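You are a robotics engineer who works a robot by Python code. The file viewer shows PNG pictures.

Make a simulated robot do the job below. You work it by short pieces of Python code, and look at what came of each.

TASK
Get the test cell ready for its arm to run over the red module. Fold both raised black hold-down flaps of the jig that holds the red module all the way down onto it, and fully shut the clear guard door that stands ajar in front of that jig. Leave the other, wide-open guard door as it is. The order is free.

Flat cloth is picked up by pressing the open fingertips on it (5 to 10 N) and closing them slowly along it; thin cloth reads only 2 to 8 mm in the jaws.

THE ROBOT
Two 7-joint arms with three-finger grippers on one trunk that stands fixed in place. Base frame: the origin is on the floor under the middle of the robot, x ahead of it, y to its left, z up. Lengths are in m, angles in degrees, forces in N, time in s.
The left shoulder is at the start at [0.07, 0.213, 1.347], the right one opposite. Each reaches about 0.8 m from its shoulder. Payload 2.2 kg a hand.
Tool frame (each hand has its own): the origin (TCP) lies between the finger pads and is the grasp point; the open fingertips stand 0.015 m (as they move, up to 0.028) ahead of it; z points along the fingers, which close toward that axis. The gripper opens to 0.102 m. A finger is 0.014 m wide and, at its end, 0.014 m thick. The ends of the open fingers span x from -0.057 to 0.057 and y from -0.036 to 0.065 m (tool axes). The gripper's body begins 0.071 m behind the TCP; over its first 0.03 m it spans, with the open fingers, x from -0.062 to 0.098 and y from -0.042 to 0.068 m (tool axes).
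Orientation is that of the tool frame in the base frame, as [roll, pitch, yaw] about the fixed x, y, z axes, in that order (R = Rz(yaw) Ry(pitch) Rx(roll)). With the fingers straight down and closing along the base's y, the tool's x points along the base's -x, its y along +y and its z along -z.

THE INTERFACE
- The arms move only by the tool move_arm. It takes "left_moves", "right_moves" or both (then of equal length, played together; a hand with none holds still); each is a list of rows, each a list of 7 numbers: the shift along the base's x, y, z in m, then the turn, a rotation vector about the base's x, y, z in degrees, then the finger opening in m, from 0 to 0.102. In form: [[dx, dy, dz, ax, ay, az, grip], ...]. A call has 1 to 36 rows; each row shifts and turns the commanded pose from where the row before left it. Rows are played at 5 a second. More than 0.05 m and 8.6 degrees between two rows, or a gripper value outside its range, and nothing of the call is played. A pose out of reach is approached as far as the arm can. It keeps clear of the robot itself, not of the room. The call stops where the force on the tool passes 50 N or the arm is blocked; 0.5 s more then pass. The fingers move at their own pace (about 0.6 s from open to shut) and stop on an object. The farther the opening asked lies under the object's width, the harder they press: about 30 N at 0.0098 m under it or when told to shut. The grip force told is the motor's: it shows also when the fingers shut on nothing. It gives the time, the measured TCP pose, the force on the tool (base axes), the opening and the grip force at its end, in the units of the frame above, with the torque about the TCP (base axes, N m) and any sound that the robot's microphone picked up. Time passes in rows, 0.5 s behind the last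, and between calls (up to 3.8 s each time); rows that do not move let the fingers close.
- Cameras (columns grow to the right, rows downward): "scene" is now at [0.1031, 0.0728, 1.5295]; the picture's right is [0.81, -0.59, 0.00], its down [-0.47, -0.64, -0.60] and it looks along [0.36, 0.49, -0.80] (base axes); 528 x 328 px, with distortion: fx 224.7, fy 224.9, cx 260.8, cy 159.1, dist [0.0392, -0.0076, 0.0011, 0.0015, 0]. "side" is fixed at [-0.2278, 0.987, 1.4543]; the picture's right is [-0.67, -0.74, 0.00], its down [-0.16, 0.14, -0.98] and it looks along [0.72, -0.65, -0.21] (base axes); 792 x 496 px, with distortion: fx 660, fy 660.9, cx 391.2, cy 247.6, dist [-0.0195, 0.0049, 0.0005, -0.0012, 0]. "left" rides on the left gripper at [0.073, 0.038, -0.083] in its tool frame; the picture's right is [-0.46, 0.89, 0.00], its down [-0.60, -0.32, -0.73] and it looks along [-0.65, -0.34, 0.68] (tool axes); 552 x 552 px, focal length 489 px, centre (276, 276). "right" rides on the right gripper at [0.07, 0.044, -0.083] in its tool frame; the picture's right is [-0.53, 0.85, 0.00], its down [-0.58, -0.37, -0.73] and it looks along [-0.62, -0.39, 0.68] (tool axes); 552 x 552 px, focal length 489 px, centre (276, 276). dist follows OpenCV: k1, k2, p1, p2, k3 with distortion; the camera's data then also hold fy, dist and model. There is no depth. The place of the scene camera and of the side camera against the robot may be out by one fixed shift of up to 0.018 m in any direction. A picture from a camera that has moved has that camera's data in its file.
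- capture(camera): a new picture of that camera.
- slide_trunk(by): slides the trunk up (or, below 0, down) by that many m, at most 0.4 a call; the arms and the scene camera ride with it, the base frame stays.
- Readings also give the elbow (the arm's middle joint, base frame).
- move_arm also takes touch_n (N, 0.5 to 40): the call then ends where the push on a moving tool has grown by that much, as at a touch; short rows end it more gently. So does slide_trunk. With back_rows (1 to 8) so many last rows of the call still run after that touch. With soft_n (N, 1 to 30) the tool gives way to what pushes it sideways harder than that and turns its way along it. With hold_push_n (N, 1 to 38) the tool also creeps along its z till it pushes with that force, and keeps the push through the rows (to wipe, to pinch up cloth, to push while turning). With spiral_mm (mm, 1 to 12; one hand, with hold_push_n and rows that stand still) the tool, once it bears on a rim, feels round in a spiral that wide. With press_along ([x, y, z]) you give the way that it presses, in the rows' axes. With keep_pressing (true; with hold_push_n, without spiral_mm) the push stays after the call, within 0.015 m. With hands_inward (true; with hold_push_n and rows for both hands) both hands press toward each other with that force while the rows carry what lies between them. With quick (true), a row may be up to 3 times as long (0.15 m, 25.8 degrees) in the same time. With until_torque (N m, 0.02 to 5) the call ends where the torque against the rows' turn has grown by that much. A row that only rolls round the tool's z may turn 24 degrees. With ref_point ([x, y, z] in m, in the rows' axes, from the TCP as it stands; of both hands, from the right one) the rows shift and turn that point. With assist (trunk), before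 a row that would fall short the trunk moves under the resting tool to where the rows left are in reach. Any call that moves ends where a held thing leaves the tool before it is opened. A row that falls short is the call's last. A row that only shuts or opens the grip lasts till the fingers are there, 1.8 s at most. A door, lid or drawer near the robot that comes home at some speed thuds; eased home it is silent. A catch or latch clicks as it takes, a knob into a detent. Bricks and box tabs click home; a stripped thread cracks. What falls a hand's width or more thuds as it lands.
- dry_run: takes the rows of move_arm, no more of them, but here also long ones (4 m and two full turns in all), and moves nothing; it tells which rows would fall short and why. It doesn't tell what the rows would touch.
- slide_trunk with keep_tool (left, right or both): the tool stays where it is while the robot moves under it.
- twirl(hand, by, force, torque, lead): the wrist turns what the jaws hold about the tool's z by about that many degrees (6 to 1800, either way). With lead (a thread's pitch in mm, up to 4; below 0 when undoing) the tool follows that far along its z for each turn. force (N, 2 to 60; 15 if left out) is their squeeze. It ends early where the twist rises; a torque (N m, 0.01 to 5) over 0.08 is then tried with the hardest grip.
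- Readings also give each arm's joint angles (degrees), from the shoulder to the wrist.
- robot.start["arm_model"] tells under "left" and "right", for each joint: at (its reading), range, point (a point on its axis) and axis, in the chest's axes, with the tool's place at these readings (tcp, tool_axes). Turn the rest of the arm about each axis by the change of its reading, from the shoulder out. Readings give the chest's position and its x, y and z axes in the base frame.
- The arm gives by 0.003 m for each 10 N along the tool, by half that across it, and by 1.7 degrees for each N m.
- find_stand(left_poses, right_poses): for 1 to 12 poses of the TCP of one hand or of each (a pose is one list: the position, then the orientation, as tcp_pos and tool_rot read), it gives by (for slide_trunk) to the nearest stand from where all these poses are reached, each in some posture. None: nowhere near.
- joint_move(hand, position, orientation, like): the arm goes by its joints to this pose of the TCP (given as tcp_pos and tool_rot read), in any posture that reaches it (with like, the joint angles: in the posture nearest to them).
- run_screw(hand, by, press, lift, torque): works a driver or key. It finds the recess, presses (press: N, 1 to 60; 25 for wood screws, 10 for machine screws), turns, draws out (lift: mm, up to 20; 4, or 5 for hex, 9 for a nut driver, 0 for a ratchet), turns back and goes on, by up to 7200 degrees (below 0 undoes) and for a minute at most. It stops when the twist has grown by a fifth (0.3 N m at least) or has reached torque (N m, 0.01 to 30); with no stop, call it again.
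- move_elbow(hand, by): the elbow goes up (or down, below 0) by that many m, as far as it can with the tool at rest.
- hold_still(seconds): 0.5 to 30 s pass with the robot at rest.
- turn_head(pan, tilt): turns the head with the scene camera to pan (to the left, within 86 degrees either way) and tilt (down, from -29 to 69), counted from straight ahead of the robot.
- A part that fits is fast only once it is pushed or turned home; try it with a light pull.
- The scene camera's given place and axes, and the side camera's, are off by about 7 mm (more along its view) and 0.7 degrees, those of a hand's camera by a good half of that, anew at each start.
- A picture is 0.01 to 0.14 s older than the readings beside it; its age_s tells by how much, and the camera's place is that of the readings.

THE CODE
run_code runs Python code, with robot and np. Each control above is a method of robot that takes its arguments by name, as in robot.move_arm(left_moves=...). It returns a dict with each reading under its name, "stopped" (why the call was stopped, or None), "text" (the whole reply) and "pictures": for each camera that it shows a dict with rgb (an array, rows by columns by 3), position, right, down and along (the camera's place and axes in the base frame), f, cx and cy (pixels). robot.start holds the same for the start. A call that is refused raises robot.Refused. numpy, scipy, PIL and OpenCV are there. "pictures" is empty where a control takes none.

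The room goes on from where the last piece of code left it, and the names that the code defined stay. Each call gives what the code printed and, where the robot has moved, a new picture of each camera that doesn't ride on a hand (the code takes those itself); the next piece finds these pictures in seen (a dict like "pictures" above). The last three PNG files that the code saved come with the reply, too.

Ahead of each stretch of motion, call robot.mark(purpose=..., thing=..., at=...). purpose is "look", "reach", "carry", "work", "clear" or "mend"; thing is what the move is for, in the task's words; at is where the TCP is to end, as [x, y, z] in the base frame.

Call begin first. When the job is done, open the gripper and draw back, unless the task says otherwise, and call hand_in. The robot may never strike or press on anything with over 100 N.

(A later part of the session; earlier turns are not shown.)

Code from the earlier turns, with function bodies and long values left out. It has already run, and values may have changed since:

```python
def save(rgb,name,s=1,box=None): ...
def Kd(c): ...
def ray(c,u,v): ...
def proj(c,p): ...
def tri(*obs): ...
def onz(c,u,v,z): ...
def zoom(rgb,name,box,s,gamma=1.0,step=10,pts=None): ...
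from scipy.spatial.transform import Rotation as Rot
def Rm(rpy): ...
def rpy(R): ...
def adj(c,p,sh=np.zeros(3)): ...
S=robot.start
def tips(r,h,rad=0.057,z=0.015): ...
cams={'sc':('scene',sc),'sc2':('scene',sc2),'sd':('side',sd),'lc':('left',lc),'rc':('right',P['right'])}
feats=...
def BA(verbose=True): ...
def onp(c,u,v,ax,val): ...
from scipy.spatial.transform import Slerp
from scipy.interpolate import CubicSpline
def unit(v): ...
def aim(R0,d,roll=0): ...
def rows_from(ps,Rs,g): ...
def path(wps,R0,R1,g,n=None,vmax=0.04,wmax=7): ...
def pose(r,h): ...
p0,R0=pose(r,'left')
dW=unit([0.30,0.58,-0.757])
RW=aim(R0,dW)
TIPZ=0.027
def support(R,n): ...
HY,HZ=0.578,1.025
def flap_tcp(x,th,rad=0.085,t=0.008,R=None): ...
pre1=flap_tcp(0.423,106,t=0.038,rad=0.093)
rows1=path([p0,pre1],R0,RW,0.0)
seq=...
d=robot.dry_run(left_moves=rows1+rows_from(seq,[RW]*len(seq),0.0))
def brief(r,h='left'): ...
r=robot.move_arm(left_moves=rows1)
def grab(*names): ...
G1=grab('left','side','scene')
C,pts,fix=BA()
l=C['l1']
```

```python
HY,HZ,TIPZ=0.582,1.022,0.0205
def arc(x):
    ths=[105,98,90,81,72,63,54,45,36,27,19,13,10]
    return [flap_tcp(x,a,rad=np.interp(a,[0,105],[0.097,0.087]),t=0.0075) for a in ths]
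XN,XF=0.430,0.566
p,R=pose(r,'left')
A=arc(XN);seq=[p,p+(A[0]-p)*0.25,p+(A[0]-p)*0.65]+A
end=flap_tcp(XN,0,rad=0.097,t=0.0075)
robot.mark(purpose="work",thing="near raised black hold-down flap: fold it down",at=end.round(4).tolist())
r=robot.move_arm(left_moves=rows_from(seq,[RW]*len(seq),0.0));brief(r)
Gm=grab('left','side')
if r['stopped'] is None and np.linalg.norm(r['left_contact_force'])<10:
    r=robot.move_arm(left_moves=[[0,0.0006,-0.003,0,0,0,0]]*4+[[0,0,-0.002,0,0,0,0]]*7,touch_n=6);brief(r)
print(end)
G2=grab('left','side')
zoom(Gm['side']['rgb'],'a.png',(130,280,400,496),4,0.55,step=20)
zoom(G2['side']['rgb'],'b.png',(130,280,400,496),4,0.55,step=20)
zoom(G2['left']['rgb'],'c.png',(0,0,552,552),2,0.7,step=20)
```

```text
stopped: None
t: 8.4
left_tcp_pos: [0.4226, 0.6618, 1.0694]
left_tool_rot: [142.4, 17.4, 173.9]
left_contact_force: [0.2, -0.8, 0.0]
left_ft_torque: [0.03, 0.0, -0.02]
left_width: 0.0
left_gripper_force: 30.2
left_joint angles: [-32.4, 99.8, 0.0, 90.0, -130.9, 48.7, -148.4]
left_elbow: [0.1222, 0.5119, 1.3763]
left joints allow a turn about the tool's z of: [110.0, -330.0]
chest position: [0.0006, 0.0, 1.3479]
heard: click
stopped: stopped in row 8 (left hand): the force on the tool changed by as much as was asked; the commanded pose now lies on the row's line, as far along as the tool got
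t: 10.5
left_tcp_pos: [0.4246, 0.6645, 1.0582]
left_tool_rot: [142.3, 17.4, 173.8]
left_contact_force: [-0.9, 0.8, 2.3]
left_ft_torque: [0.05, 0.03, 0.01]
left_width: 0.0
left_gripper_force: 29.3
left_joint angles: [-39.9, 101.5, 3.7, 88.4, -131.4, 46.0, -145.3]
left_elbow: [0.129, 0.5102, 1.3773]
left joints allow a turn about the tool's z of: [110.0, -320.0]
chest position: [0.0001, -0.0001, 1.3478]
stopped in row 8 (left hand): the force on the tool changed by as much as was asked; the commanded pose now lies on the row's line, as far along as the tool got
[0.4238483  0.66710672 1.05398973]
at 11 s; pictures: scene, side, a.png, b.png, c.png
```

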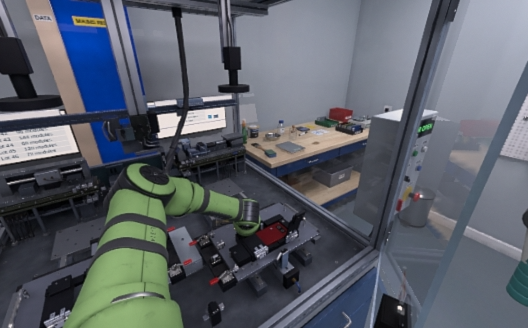

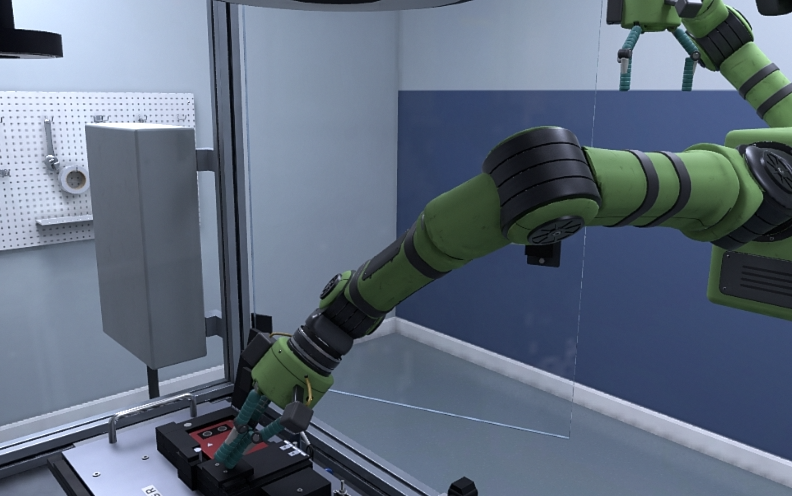

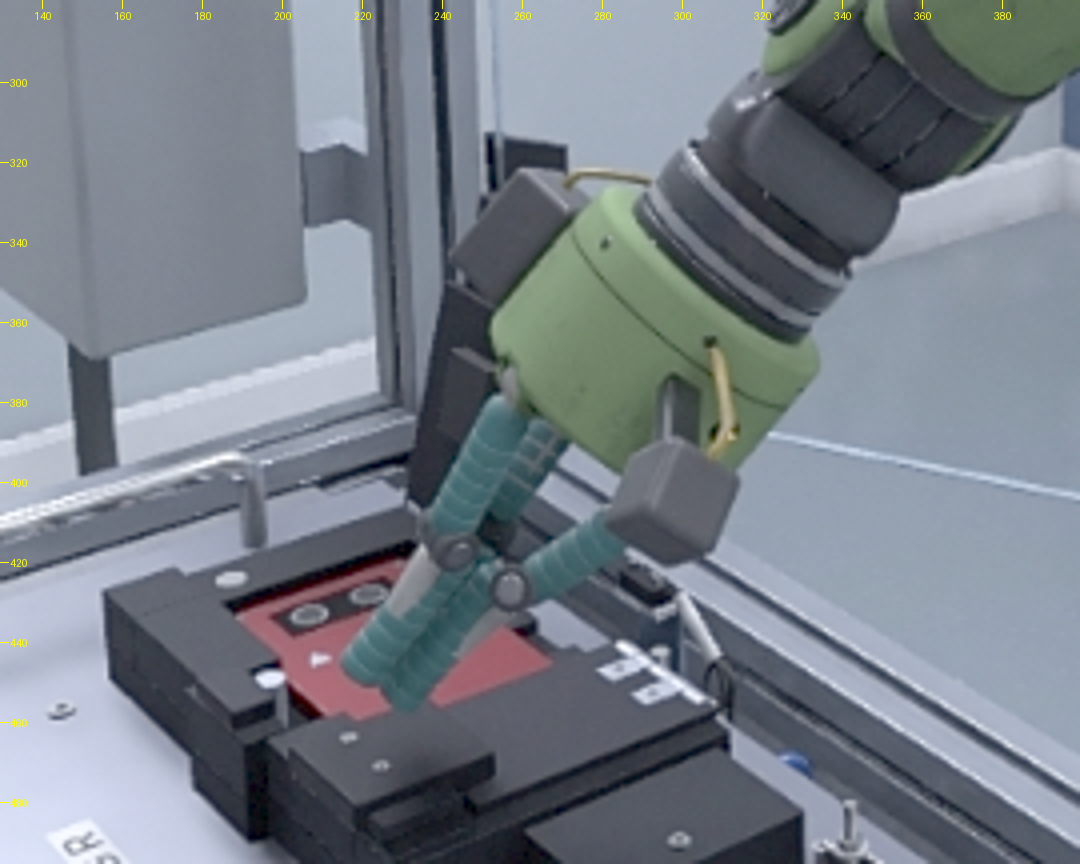

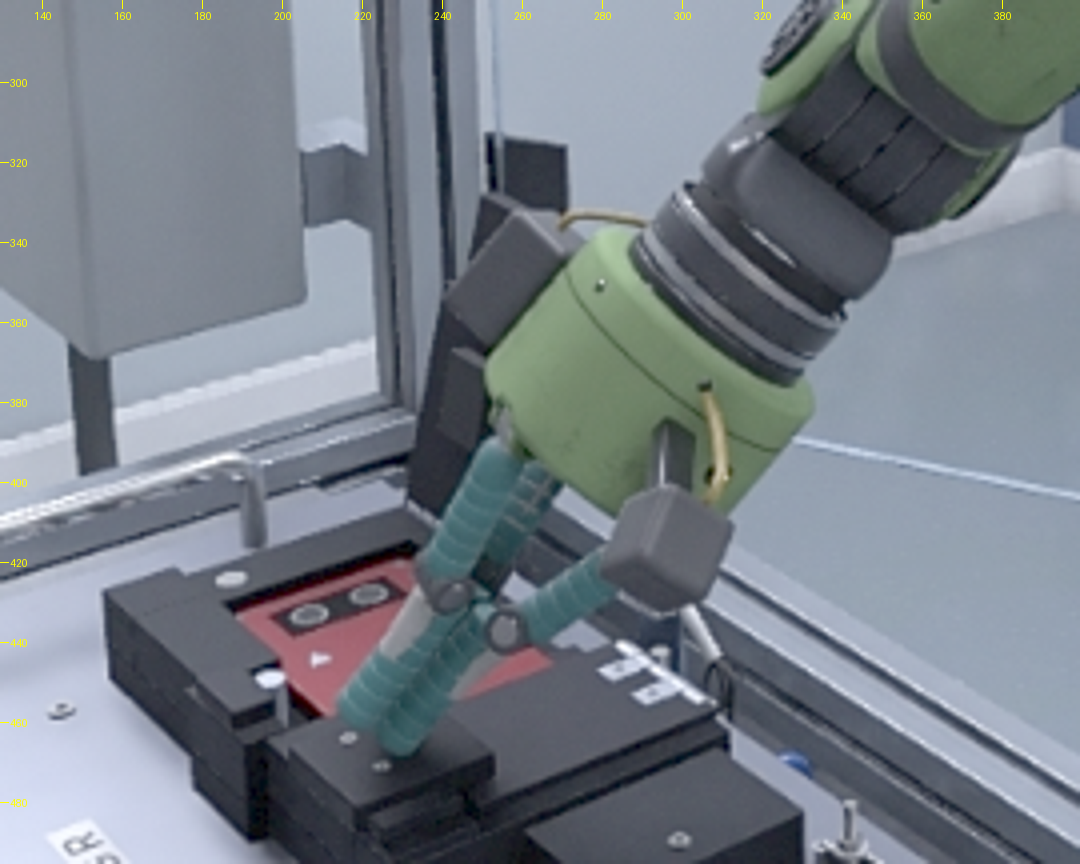

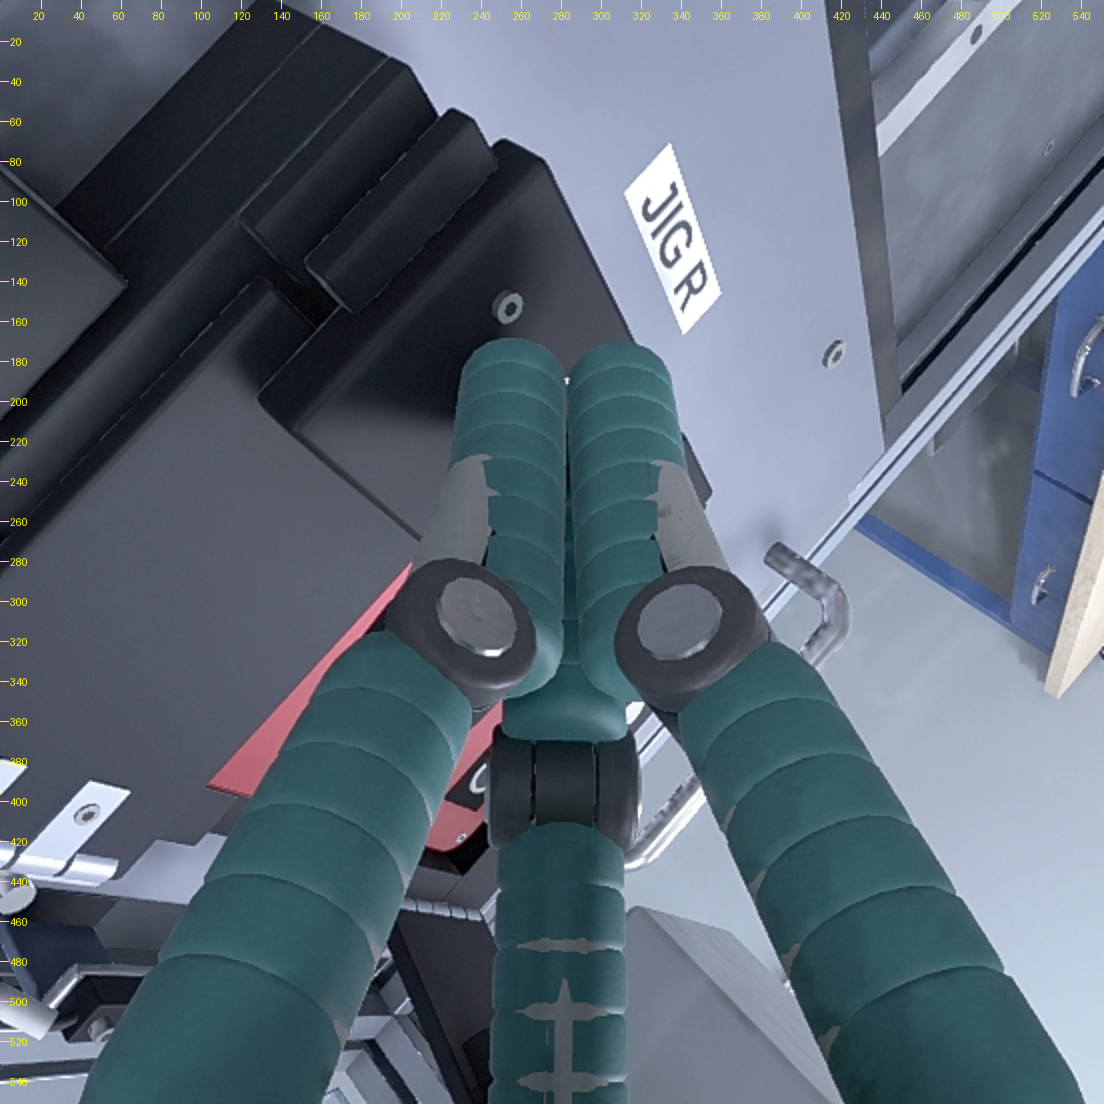

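```python
p,R=pose(r,'left')
A=arc(XF)
pre2=flap_tcp(XF-0.002,105,rad=0.092,t=0.032)
print(pre2,A[0])
rows=path([p,[0.432,0.625,1.085],[0.46,0.548,1.108],[0.51,0.495,1.117],pre2],RW,RW,0.0,n=10)
print(np.cumsum(np.array(rows)[:,:3],0).round(3)+p.round(3))
robot.mark(purpose="reach",thing="far raised black hold-down flap",at=pre2.round(4).tolist())
r=robot.move_arm(left_moves=rows);brief(r)
assert r['stopped'] is None
p,R=pose(r,'left')
assert np.linalg.norm(p-pre2)<0.006
seq=[p,p+(A[0]-p)*0.4]+A
end=flap_tcp(XF,0,rad=0.097,t=0.0115)
robot.mark(purpose="work",thing="far raised black hold-down flap: fold it down",at=end.round(4).tolist())
r=robot.move_arm(left_moves=rows_from(seq,[RW]*len(seq),0.0));brief(r)
if r['stopped'] is None and np.linalg.norm(r['left_contact_force'])<10:
    r=robot.move_arm(left_moves=[[0,0.0006,-0.003,0,0,0,0]]*3+[[0,0,-0.002,0,0,0,0]]*7,touch_n=6);brief(r)
G3=grab('left','side')
zoom(G3['side']['rgb'],'b.png',(130,280,400,496),4,0.55,step=20)
zoom(G3['left']['rgb'],'c.png',(0,0,552,552),2,0.7,step=20)
```

```text
[0.5578483  0.50189474 1.11449084] [0.5598483  0.52685402 1.11600228]
[[0.426 0.658 1.063]
 [0.429 0.642 1.074]
 [0.435 0.616 1.089]
 [0.444 0.585 1.1  ]
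 [0.458 0.553 1.107]
 [0.477 0.521 1.113]
 [0.502 0.498 1.116]
 [0.53  0.494 1.116]
 [0.55  0.499 1.115]
 [0.558 0.501 1.114]]
stopped: None
t: 13.0
left_tcp_pos: [0.5589, 0.5034, 1.1136]
left_tool_rot: [142.6, 17.5, 174.1]
left_contact_force: [-1.3, -0.2, 0.4]
left_ft_torque: [-0.03, 0.03, 0.0]
left_width: 0.0
left_gripper_force: 29.8
left_joint angles: [-60.0, 132.6, 25.5, 86.7, -112.0, 57.3, -131.8]
left_elbow: [0.2696, 0.4287, 1.4334]
left joints allow a turn about the tool's z of: [40.0, -300.0]
chest position: [0.0005, 0.0001, 1.3483]
stopped: None
t: 15.8
left_tcp_pos: [0.5582, 0.6445, 1.0929]
left_tool_rot: [142.6, 17.5, 174.1]
left_contact_force: [0.4, 0.3, 0.2]
left_ft_torque: [-0.01, 0.02, 0.01]
left_width: 0.0
left_gripper_force: 29.8
left_joint angles: [-66.3, 138.9, -0.4, 59.7, -77.2, 27.5, -158.7]
left_elbow: [0.2887, 0.4135, 1.4138]
left hand out of reach, approached as far as the arm can: row 11 (row 11: joint 1 at its end (1 is at the shoulder); short by 0.004 m and 0.0 degrees)
left joints allow a turn about the tool's z of: [10.0, -330.0]
chest position: [0.0004, -0.0005, 1.3485]
heard: click
stopped: None
t: 17.2
left_tcp_pos: [0.5571, 0.6487, 1.0932]
left_tool_rot: [142.1, 17.7, 174.0]
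left_contact_force: [-0.1, -0.2, 0.1]
left_ft_torque: [0.0, -0.03, -0.01]
left_width: 0.0
left_gripper_force: 30.2
left_joint angles: [-66.8, 137.1, 2.6, 59.9, -82.5, 28.8, -156.2]
left_elbow: [0.2843, 0.4147, 1.4123]
left hand out of reach, approached as far as the arm can: row 5 (row 5: joint 1 at its end (1 is at the shoulder); short by 0.004 m and 0.0 degrees)
left joints allow a turn about the tool's z of: [10.0, -330.0]
chest position: [0.0001, -0.0, 1.3501]
at 17 s; pictures: scene, side, b.png, c.png
```

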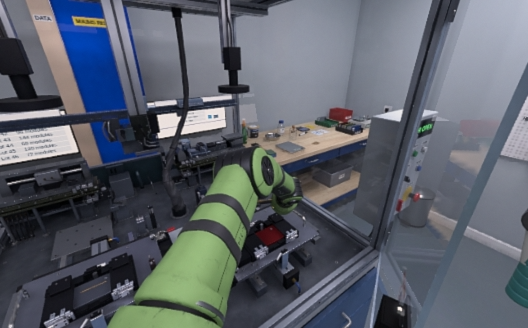

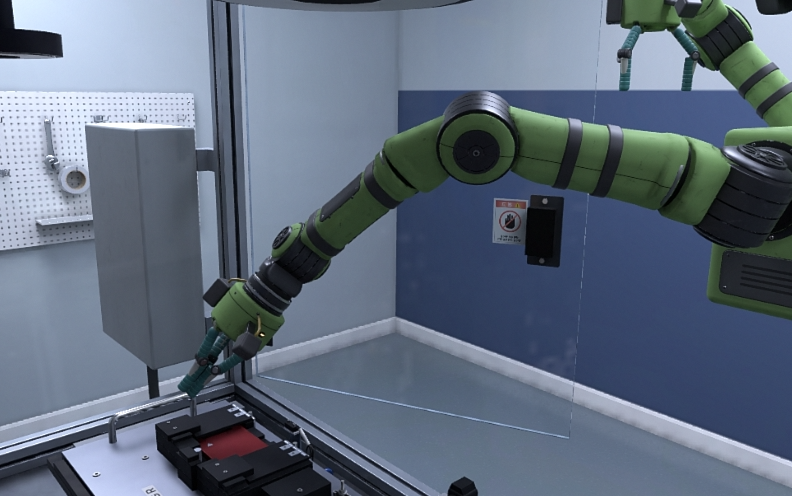

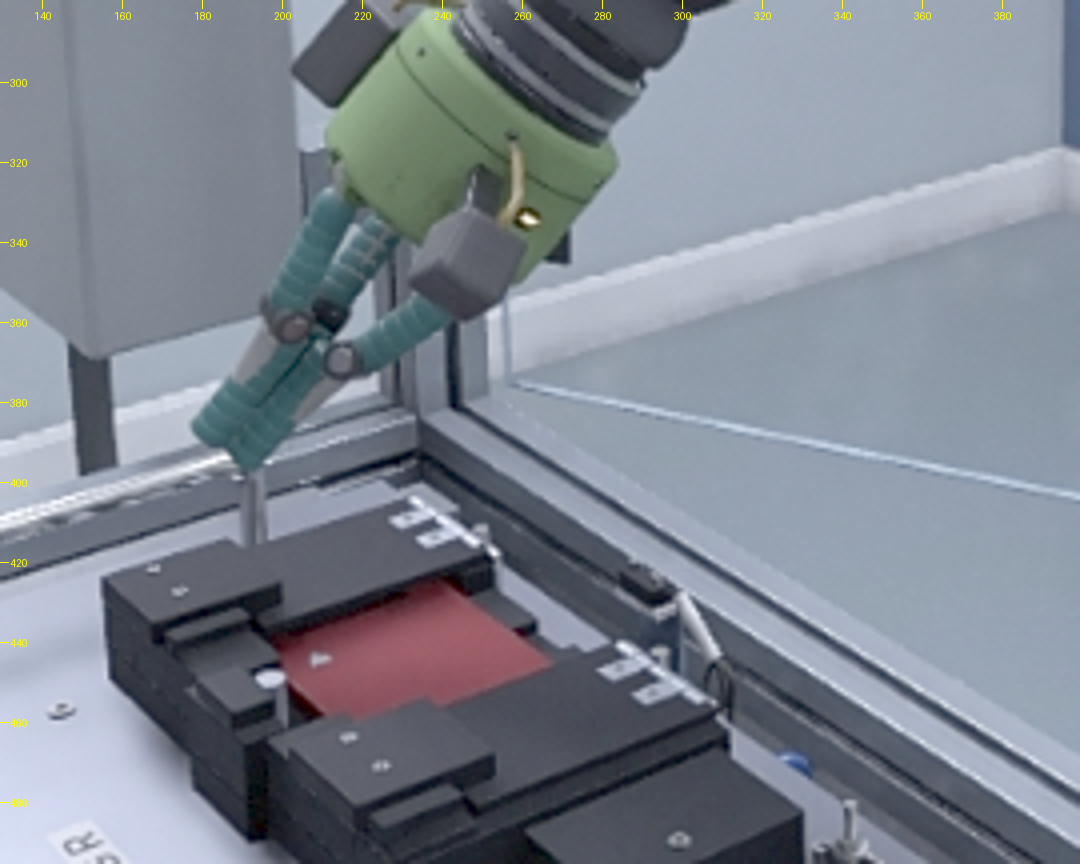

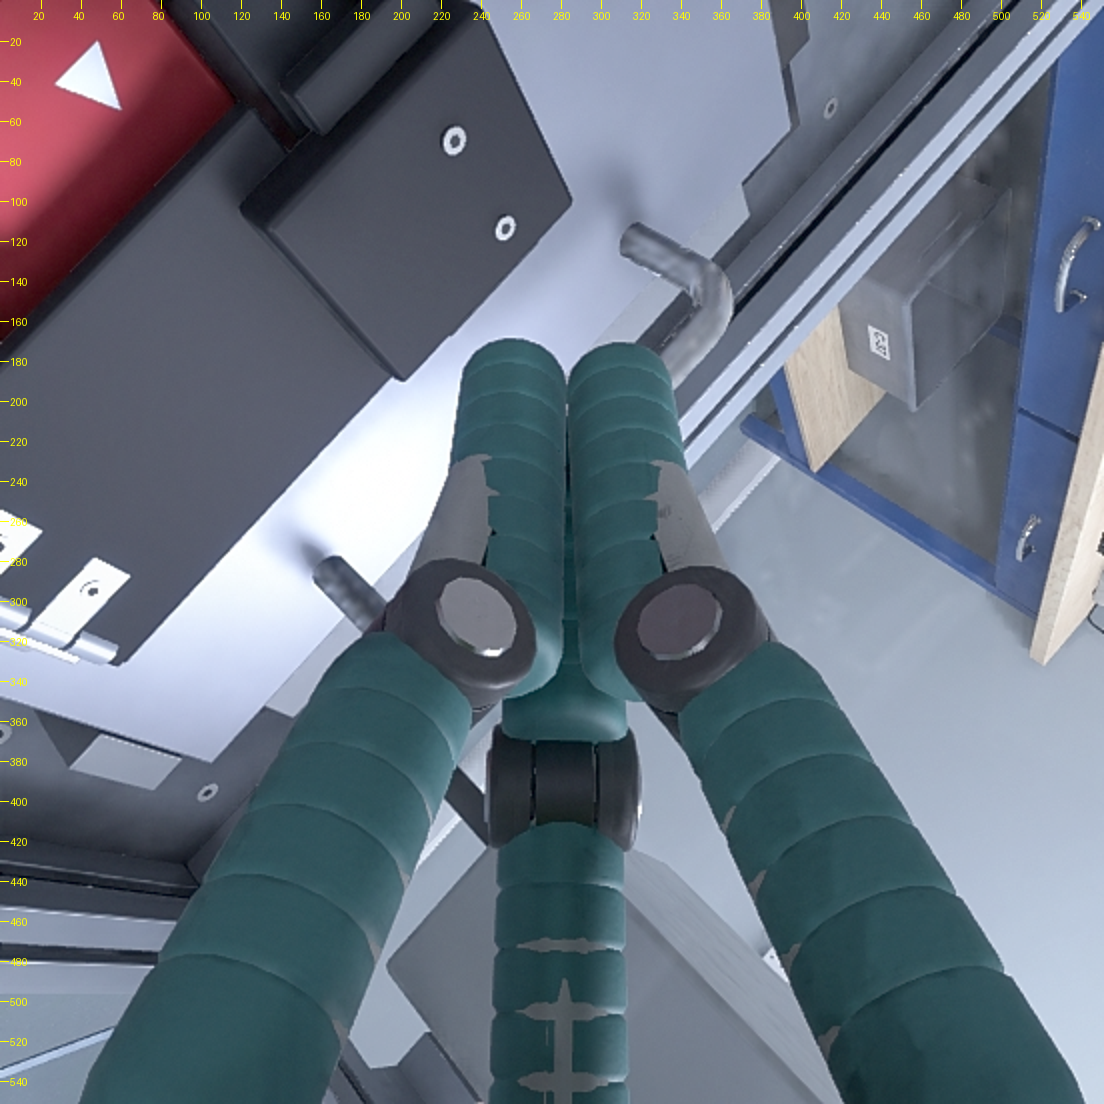

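```python
l2=fix('left',G2['left']);l3=fix('left',G3['left']);s=C['sd']
f=lambda X,Y:(130+X/4-.5,280+Y/4-.5)
print('near screw',tri((l2,253.5,153),(s,*f(381,765))))
print('far screw -x',tri((l3,226.5,69.5),(s,*f(180,591))))
print('far screw +x',tri((l3,252,113.5),(s,*f(153,569))))
print('near hinge screw',tri((l2,43,407),(s,*f(618,670))))
print('far hinge screw',tri((l3,45,294),(s,*f(409,519))))
print([onp(s,*f(*q),2,1.033) for q in [(381,765),(349,737),(180,591),(153,569)]])
print([onp(s,*f(*q),2,1.026) for q in [(654,692),(618,670),(437,537),(409,519)]])
AM=S['arm_model']
def fk(h,q):
    m=AM[h];T=np.eye(4);out=[]
    for i in range(7):
        a=unit(m['axis'][i]);pt=np.array(m['point'][i]);Ri=Rot.from_rotvec(a*np.radians(q[i]-m['at'][i])).as_matrix()
        out.append(T[:3,:3]@pt+T[:3,3])
        Ti=np.eye(4);Ti[:3,:3]=Ri;Ti[:3,3]=pt-Ri@pt;T=T@Ti
    out.append(T[:3,:3]@m['tcp']+T[:3,3])
    return np.array(out)+[0,0,1.347],T[:3,:3]@np.array(m['tool_axes']).T
print(fk('left',r['left_joint angles'])[0].round(3))
sc3=robot.capture(camera='scene')['pictures']['scene']
zoom(sc3['rgb'],'a.png',(0,0,528,328),3,0.7,step=20)
zoom(G3['side']['rgb'],'b.png',(200,290,320,410),9,0.7,step=10)
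```

```text
near screw (array([0.4174, 0.6837, 1.034 ]), [0.0005, 0.0005])
far screw -x (array([0.5522, 0.6841, 1.0351]), [0.0006, 0.0006])
far screw +x (array([0.5722, 0.6843, 1.0348]), [0.0008, 0.0008])
near hinge screw (array([0.4338, 0.5939, 1.0244]), [0.0, 0.0])
far hinge screw (array([0.5662, 0.5953, 1.0268]), [0.0003, 0.0003])
[array([0.4199, 0.6828, 1.033 ]), array([0.4397, 0.6827, 1.033 ]), array([0.557 , 0.6825, 1.033 ]), array([0.5773, 0.6829, 1.033 ])]
[array([0.4128, 0.5942, 1.026 ]), array([0.4313, 0.5954, 1.026 ]), array([0.5488, 0.5936, 1.026 ]), array([0.5675, 0.5943, 1.026 ])]
[[0.07  0.146 1.347]
 [0.07  0.213 1.347]
 [0.131 0.275 1.373]
 [0.285 0.418 1.408]
 [0.359 0.463 1.371]
 [0.492 0.522 1.25 ]
 [0.508 0.554 1.209]
 [0.556 0.647 1.09 ]]
at 17 s; pictures: a.png, b.png
```

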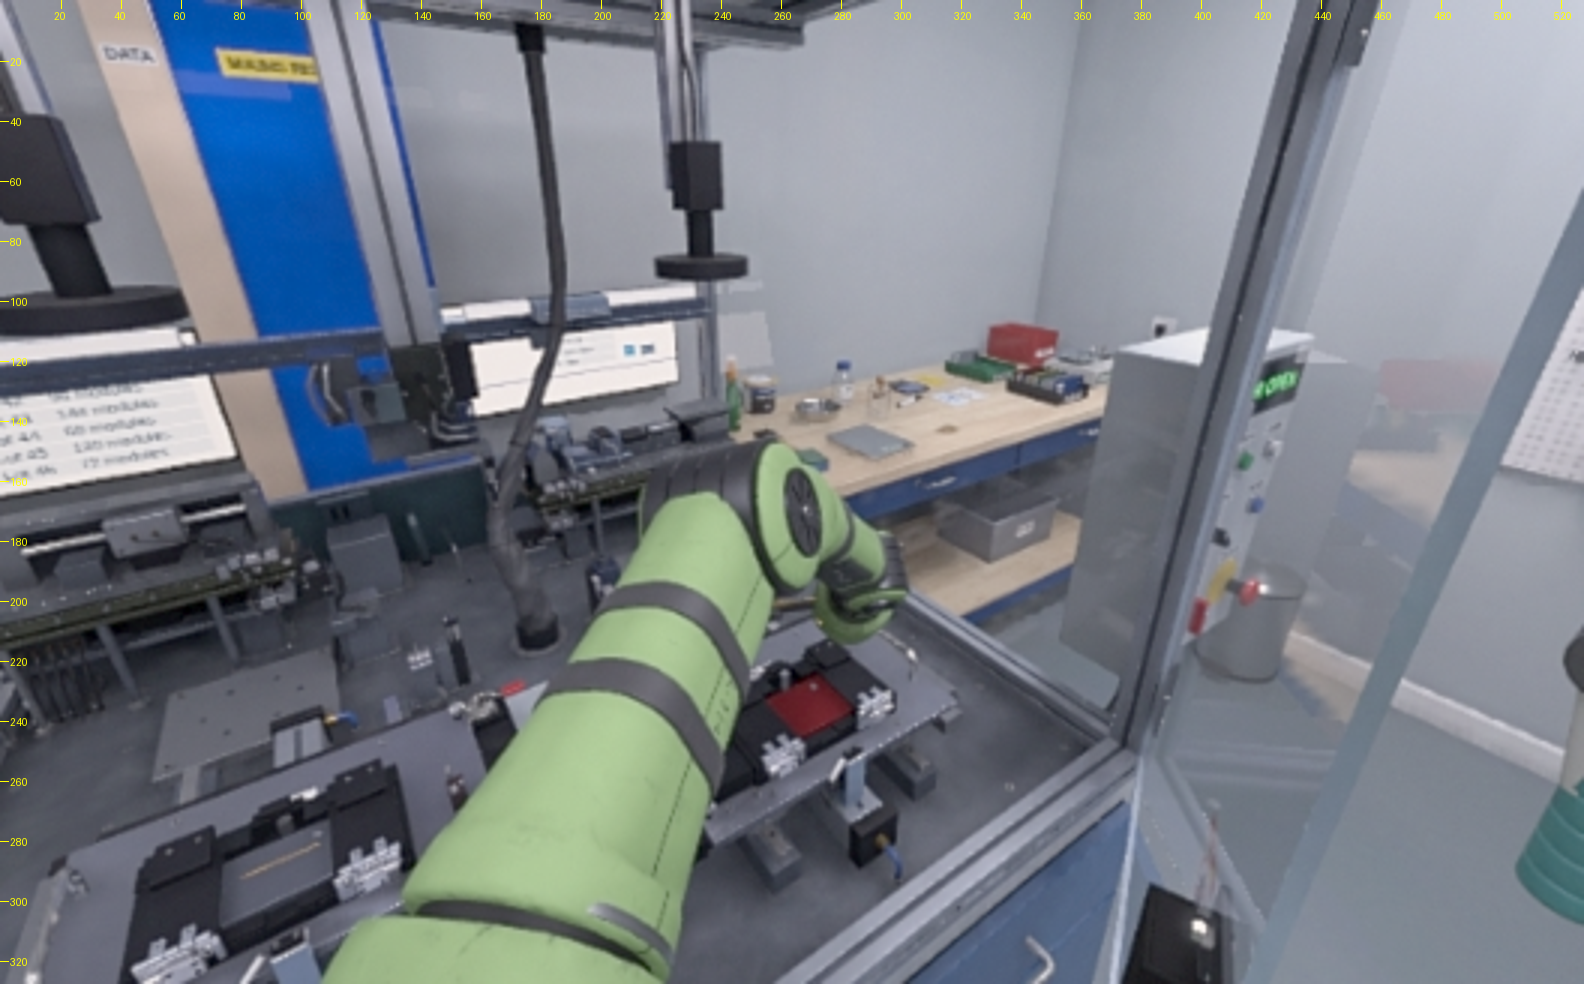

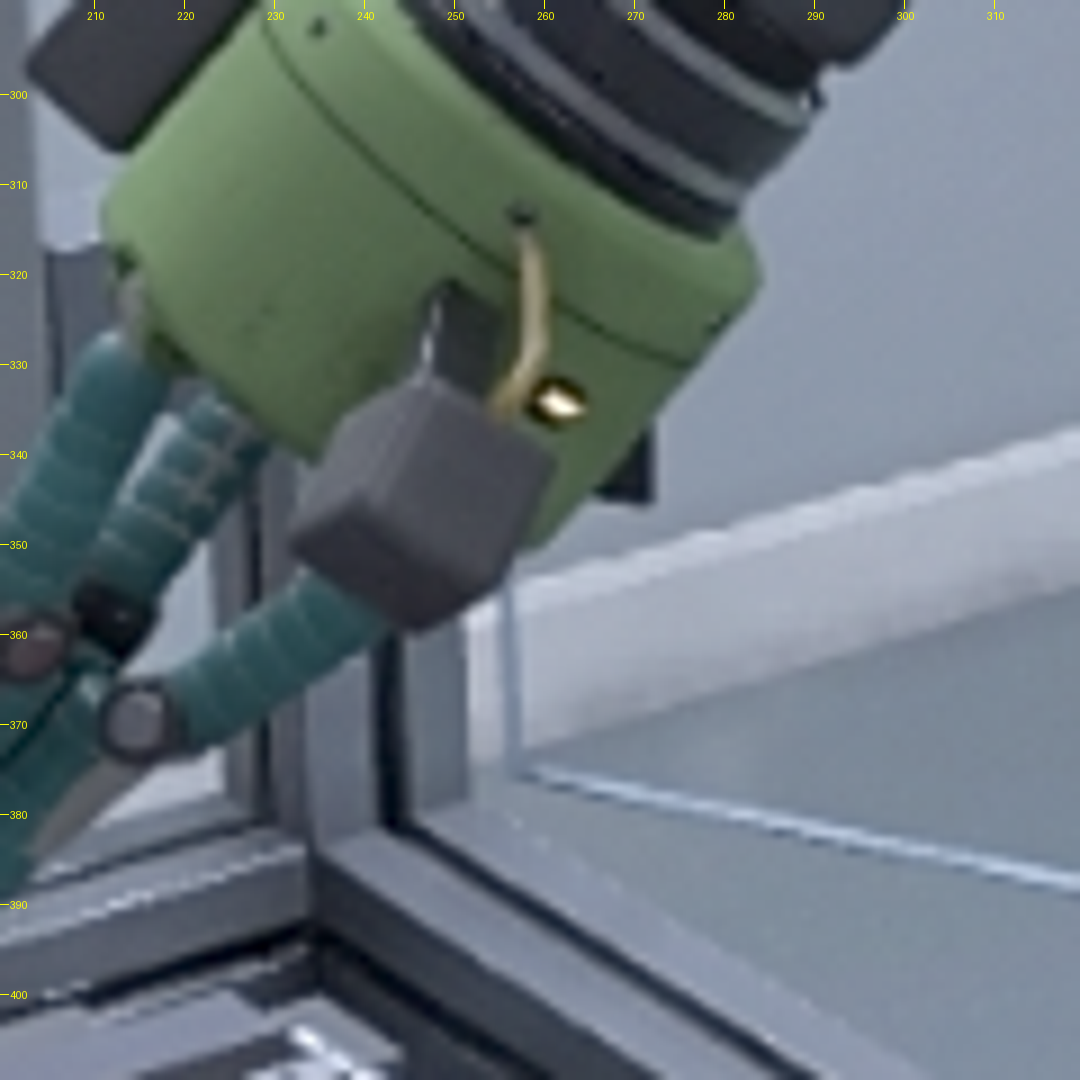

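```python
feats['doorh']['sd']=(256.6,375.6)
C,pts,fix=BA(False)
print({k:pts[k].round(4) for k in ['doorh','doorb','warn','redc','dscrew']})
H=pts['doorh'][:2];E=pts['doorb'][:2];print('width',np.linalg.norm(H-E),'angle',np.degrees(np.arctan2(*(H-E)[::-1])))
print('sill lc',[onp(C['lc'],*uv,2,0.926) for uv in [(504.5,244),(527,237.5),(481,150),(442,0),(480,0)]])
pL,RL=pose(r,'left');pR,RR=pose(r,'right')
Rd=Rm([180,0,180])
for tgt in [(0.14,0.30,1.43),(0.15,0.30,1.42),(0.15,0.31,1.44),(0.16,0.29,1.43),(0.15,0.32,1.40),(0.15,0.29,0.9),(0.15,0.29,0.85)]:
    rows=path([pL,[0.36,0.44,1.22 if tgt[2]>1.2 else 1.09],tgt],RL,Rd,0.1)
    print(tgt,len(rows),robot.dry_run(left_moves=rows)['text'])
```

```text
{'doorh': array([0.8407, 0.3985, 0.9302]), 'doorb': array([0.3046, 0.1487, 0.9298]), 'warn': array([0.4006, 0.1871, 1.2955]), 'redc': array([0.4308, 0.2019, 1.3018]), 'dscrew': array([0.3586, 0.1747, 1.3065])}
width 0.591501829921436 angle 24.98662836396446
sill lc [array([0.8394, 0.4062, 0.926 ]), array([0.8414, 0.4432, 0.926 ]), array([0.6258, 0.4056, 0.926 ]), array([0.3973, 0.4035, 0.926 ]), array([0.4179, 0.443 , 0.926 ])]
(0.14, 0.3, 1.43) 20 every row is in reach
(0.15, 0.3, 1.42) 19 every row is in reach
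(0.15, 0.31, 1.44) 20 every row is in reach
(0.16, 0.29, 1.43) 20 every row is in reach
(0.15, 0.32, 1.4) 19 every row is in reach
(0.15, 0.29, 0.9) 19 left hand would fall short: row 14 (row 14: joint 4 at its end (1 is at the shoulder); short by 0.028 m and 2.0 degrees; another posture of the arm reaches the last pose; with assist the robot looks for a place from which the rows are in reach)
(0.15, 0.29, 0.85) 19 left hand would fall short: row 15, 16, 17, 18, 19 (row 15: joint 1 at its end (1 is at the shoulder); short by 0.011 m and 1.0 degrees; another posture of the arm reaches the last pose; with assist the robot looks for a place from which the rows are in reach)
at 17 s; pictures: scene, side
```

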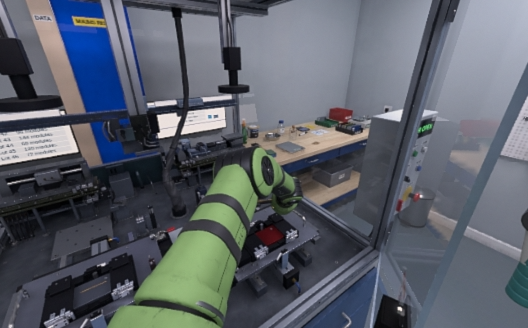

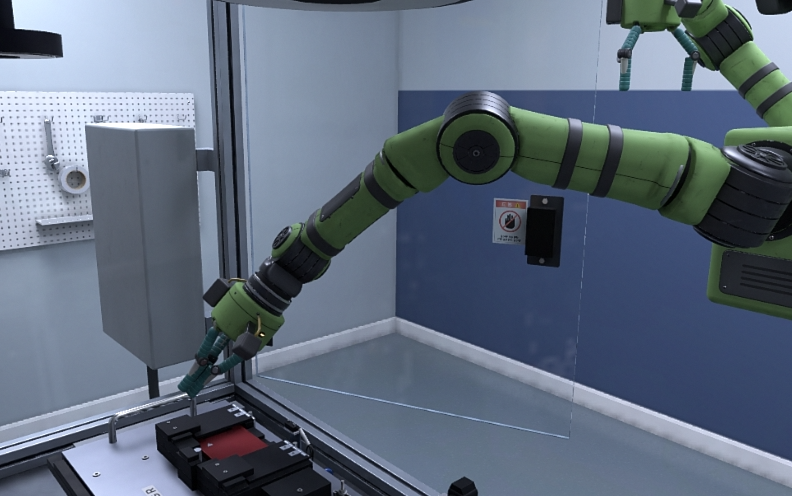

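```python
park=np.array([0.145,0.30,1.435])
rows=path([pL,[0.40,0.49,1.22],[0.26,0.355,1.355],park],RL,Rd,0.1)
for i in range(4): rows[i][6]=0.0
t=robot.dry_run(left_moves=rows)['text'];print(len(rows),t)
assert t.startswith('every')
robot.mark(purpose="clear",thing="folded flaps and the guard door's sweep",at=park.tolist())
r=robot.move_arm(left_moves=rows);brief(r,'both')
print(fk('left',r['left_joint angles'])[0].round(3))
G4=grab('left','side','scene')
zoom(G4['side']['rgb'],'b.png',(0,0,792,496),2,0.7,step=40)
zoom(G4['left']['rgb'],'c.png',(0,0,552,552),2,0.7,step=20)
```

```text
20 every row is in reach
stopped: None
t: 21.7
left_tcp_pos: [0.1449, 0.2981, 1.4353]
left_tool_rot: [180.0, 0.4, -179.8]
left_contact_force: [-0.4, -0.6, -0.1]
left_ft_torque: [0.03, -0.02, -0.02]
left_width: 0.0979
left_gripper_force: 0.1
left_joint angles: [46.8, 133.9, 10.7, 124.9, -22.6, 112.6, -145.6]
left_elbow: [-0.0646, 0.4272, 1.5143]
right_tcp_pos: [0.2819, 0.0473, 1.484]
right_tool_rot: [180.0, -0.1, 179.9]
right_contact_force: [-0.1, 0.1, -0.2]
right_ft_torque: [-0.01, 0.0, -0.01]
right_width: 0.0996
right_gripper_force: 0.0
right_joint angles: [132.8, 2.0, -67.6, 78.9, -47.8, 115.1, -84.4]
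right_elbow: [0.2835, -0.1964, 1.5612]
left joints allow a turn about the tool's z of: [30.0, -330.0]
chest position: [-0.0007, 0.0009, 1.347]
[[ 7.000e-02  1.460e-01  1.347e+00]
 [ 7.000e-02  2.130e-01  1.347e+00]
 [ 2.400e-02  2.780e-01  1.390e+00]
 [-6.600e-02  4.270e-01  1.513e+00]
 [-1.000e-03  3.960e-01  1.573e+00]
 [ 1.440e-01  2.980e-01  1.647e+00]
 [ 1.440e-01  2.980e-01  1.592e+00]
 [ 1.450e-01  2.970e-01  1.433e+00]]
at 22 s; pictures: scene, side, b.png, c.png
```

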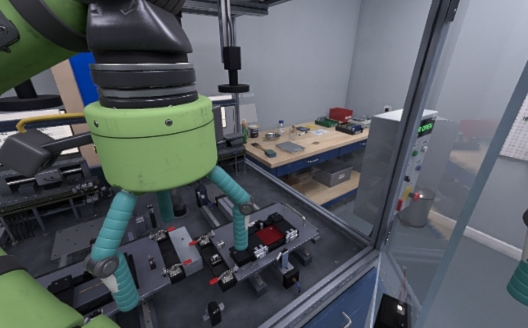

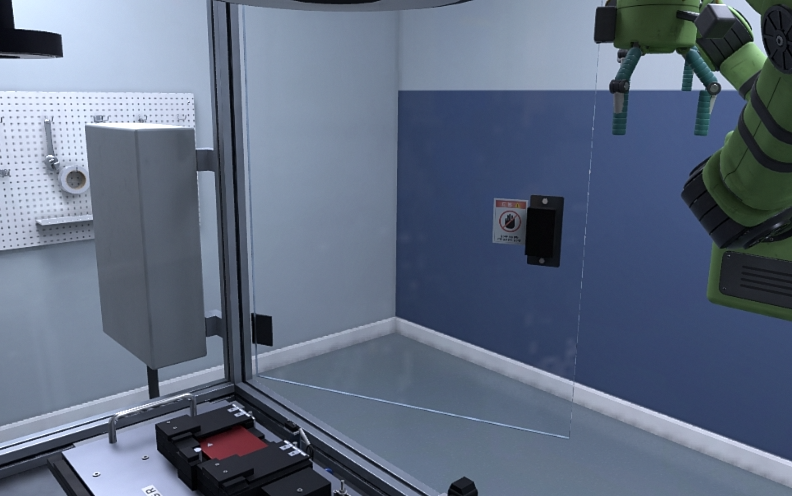

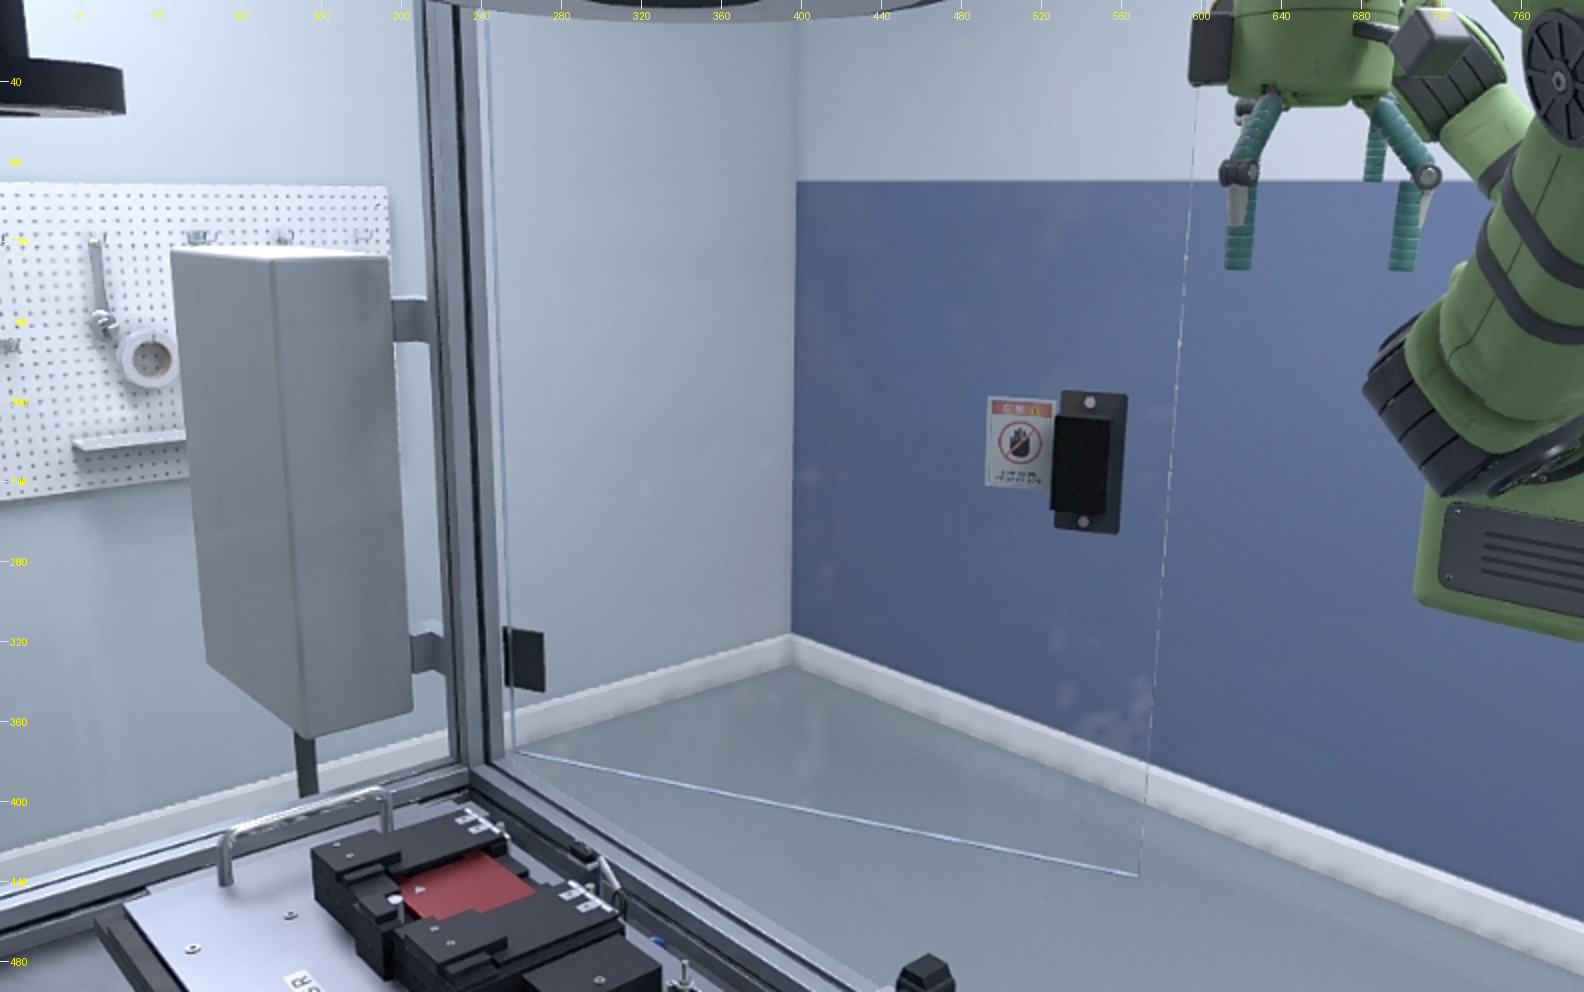

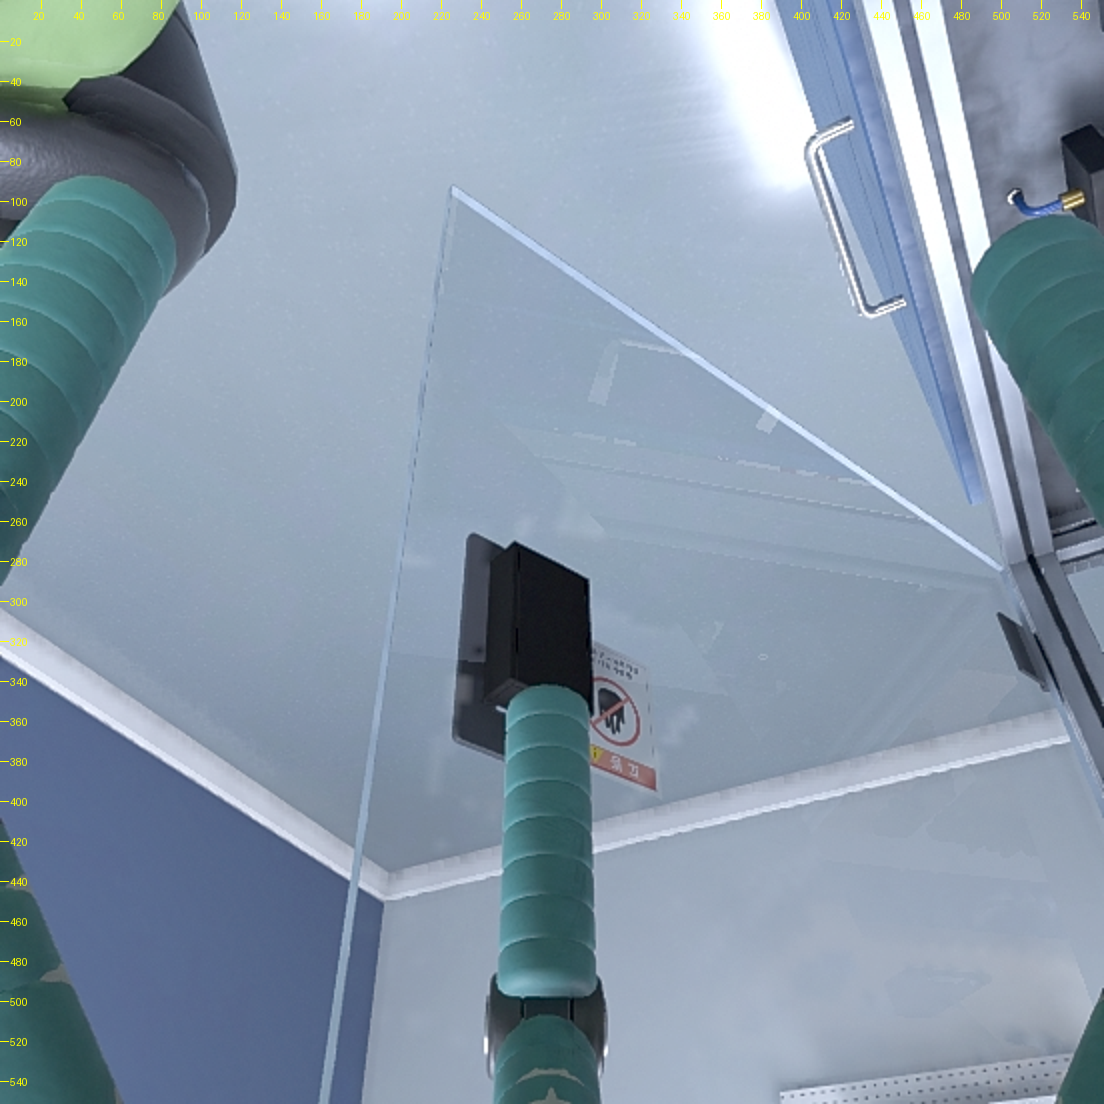

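```python
pR,RR=pose(r,'right')
H=np.array([0.8407,0.3985]);WD=0.5915
def door_frame(a):
    a=np.radians(a);u=np.array([-np.cos(a),-np.sin(a),0]);n=np.array([np.sin(a),-np.cos(a),0]);return u,n
RP0=aim(RR,[-0.17,0.88,-0.44])
def door_R(a): return Rot.from_euler('z',-(25-a)*0.6,degrees=True).as_matrix()@RP0
def door_tcp(a,gap=0.0,rad=0.48,z=1.355):
    u,n=door_frame(a);R=door_R(a)
    return np.array([*H,z])+rad*u+(0.003+gap+support(R,n))*n-TIPZ*R[:,2]
sph=[((0.078,0.049,-0.092),0.028),((0,0,-0.10),0.058),((-0.05,0.03,-0.11),0.03),((0,0,-0.21),0.06),((0,0,-0.025),0.028)]
def clear(p,R,a):
    u,n=door_frame(a);o=[]
    for c,rad in sph:
        q=(p+R@np.array(c))[:2]-H;s=np.clip(q@u[:2],0,WD);o.append(np.linalg.norm(q-s*u[:2])-rad)
    return np.round(o,3)
preD=door_tcp(25,0.03);print(preD,rpy(RP0))
rowsA=path([pR,[0.345,0.068,1.42],preD],RR,RP0,0.0)
p,R=pR.copy(),RR.copy()
for w in rowsA:
    p=p+w[:3];R=Rot.from_rotvec(w[3:6],degrees=True).as_matrix()@R;print(p.round(3),clear(p,R,25),round(np.linalg.norm(w[3:6]),1))
angs=[25,24,22.6,20.8,18.8,16.6,14.4,12.2,10,8,6.2,4.7,3.5,2.6,2.0]
seq=[preD,door_tcp(25,0.021),door_tcp(25,0.009)]+[door_tcp(a) for a in angs]
Rs=[RP0]*3+[door_R(a) for a in angs]
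rowsB=rows_from(seq,Rs,0.0)
rowsC=[[0,0.003,0,0,0,0,0]]*12
print(door_tcp(0),clear(door_tcp(0),door_R(0),0),[(door_tcp(0)+door_R(0)@np.array(c)).round(3) for c,_ in sph])
print(len(rowsA),len(rowsB),robot.dry_run(right_moves=rowsA+rowsB+[[0,0.036,0,0,0,0,0]])['text'])
```

```text
[0.4258239  0.14184511 1.36403401] [ 116.5775998    -9.94730458 -174.00532639]
[0.285 0.048 1.48 ] [0.083 0.047 0.05  0.047 0.075] 1.4
[0.293 0.05  1.472] [0.077 0.05  0.058 0.057 0.073] 3.5
[0.306 0.053 1.458] [0.069 0.056 0.071 0.073 0.072] 5.5
[0.32  0.057 1.443] [0.063 0.063 0.085 0.093 0.072] 6.1
[0.334 0.063 1.43 ] [0.058 0.071 0.097 0.112 0.073] 6.1
[0.348 0.07  1.417] [0.056 0.079 0.108 0.129 0.073] 6.1
[0.362 0.08  1.406] [0.055 0.085 0.116 0.144 0.073] 6.1
[0.376 0.091 1.396] [0.056 0.088 0.121 0.156 0.07 ] 6.1
[0.389 0.104 1.386] [0.057 0.09  0.125 0.166 0.066] 6.1
[0.403 0.117 1.378] [0.061 0.09  0.127 0.173 0.061] 6.1
[0.415 0.13  1.37 ] [0.064 0.088 0.128 0.178 0.056] 5.5
[0.423 0.138 1.366] [0.066 0.087 0.128 0.18  0.053] 3.5
[0.426 0.142 1.364] [0.066 0.086 0.128 0.18  0.051] 1.4
[0.35939513 0.37068574 1.36403401] [0.05  0.059 0.091 0.156 0.022] [array([0.289, 0.321, 1.461]), array([0.353, 0.281, 1.408]), array([0.408, 0.277, 1.43 ]), array([0.346, 0.183, 1.457]), array([0.358, 0.348, 1.375])]
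13 17 every row is in reach
at 22 s; pictures: scene, side
```

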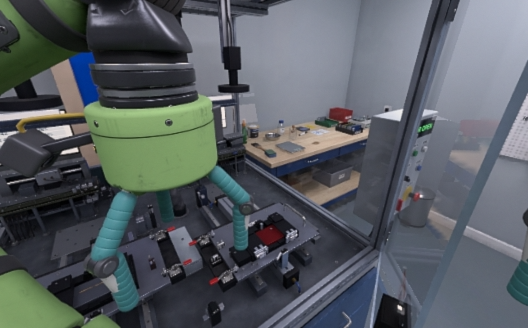

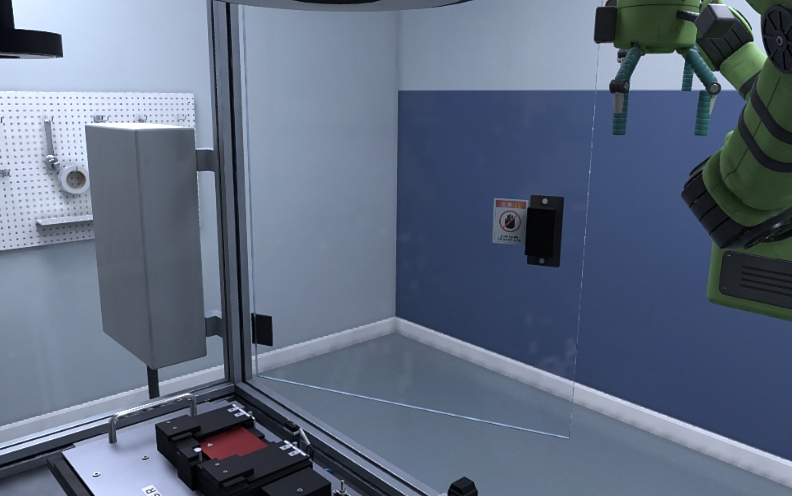

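```python
robot.mark(purpose="reach",thing="clear guard door that stands ajar",at=preD.round(4).tolist())
r=robot.move_arm(right_moves=rowsA);brief(r,'right')
p,R=pose(r,'right')
assert r['stopped'] is None and np.linalg.norm(p-preD)<0.006
angs=[25,23.8,22.3,20.6,18.8,17,15.2,13.4,11.6,9.8,8.1,6.5,5.1,3.9,2.9,2.2]
seq=[preD,door_tcp(25,0.021),door_tcp(25,0.009)]+[door_tcp(a) for a in angs]
rowsB=rows_from(seq,[RP0]*3+[door_R(a) for a in angs],0.0)
t=robot.dry_run(right_moves=rowsB+rowsC)['text'];print(t)
assert t.startswith('every')
robot.mark(purpose="work",thing="clear guard door: push it shut",at=door_tcp(0).round(4).tolist())
r=robot.move_arm(right_moves=rowsB);brief(r,'both')
G5=grab('left','side','right')
zoom(G5['right']['rgb'],'b.png',(0,0,552,552),2,0.7,step=40)
zoom(G5['left']['rgb'],'c.png',(0,0,552,552),2,0.7,step=20)
```

```text
stopped: None
t: 24.8
right_tcp_pos: [0.4279, 0.1419, 1.3623]
right_tool_rot: [116.6, -9.5, -174.2]
right_contact_force: [0.7, 1.0, -0.4]
right_ft_torque: [0.01, 0.01, 0.03]
right_width: 0.0002
right_gripper_force: 30.1
right_joint angles: [90.0, 19.3, -68.4, 93.2, -59.2, 54.2, -110.1]
right_elbow: [0.3612, -0.2888, 1.3525]
right joints allow a turn about the tool's z of: [360.0, -70.0]
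chest position: [0.0006, 0.0003, 1.3435]
every row is in reach
stopped: None
t: 28.8
left_tcp_pos: [0.1448, 0.2986, 1.4352]
left_tool_rot: [-180.0, 0.3, -179.8]
left_contact_force: [-0.2, 0.8, 0.0]
left_ft_torque: [-0.01, 0.02, 0.02]
left_width: 0.0979
left_gripper_force: 0.0
left_joint angles: [46.2, 134.2, 11.1, 124.1, -22.4, 113.0, -145.9]
left_elbow: [-0.0645, 0.4268, 1.513]
right_tcp_pos: [0.3592, 0.3527, 1.3615]
right_tool_rot: [116.4, -10.0, 172.3]
right_contact_force: [0.4, 0.1, -0.2]
right_ft_torque: [-0.01, -0.02, -0.01]
right_width: 0.0002
right_gripper_force: 30.0
right_joint angles: [107.7, -12.9, -85.9, 80.3, -85.7, 29.7, -64.7]
right_elbow: [0.3455, -0.1203, 1.4339]
right joints allow a turn about the tool's z of: [300.0, -100.0]
chest position: [0.0003, 0.0007, 1.3434]
heard: click, click
at 29 s; pictures: scene, side, b.png, c.png
```

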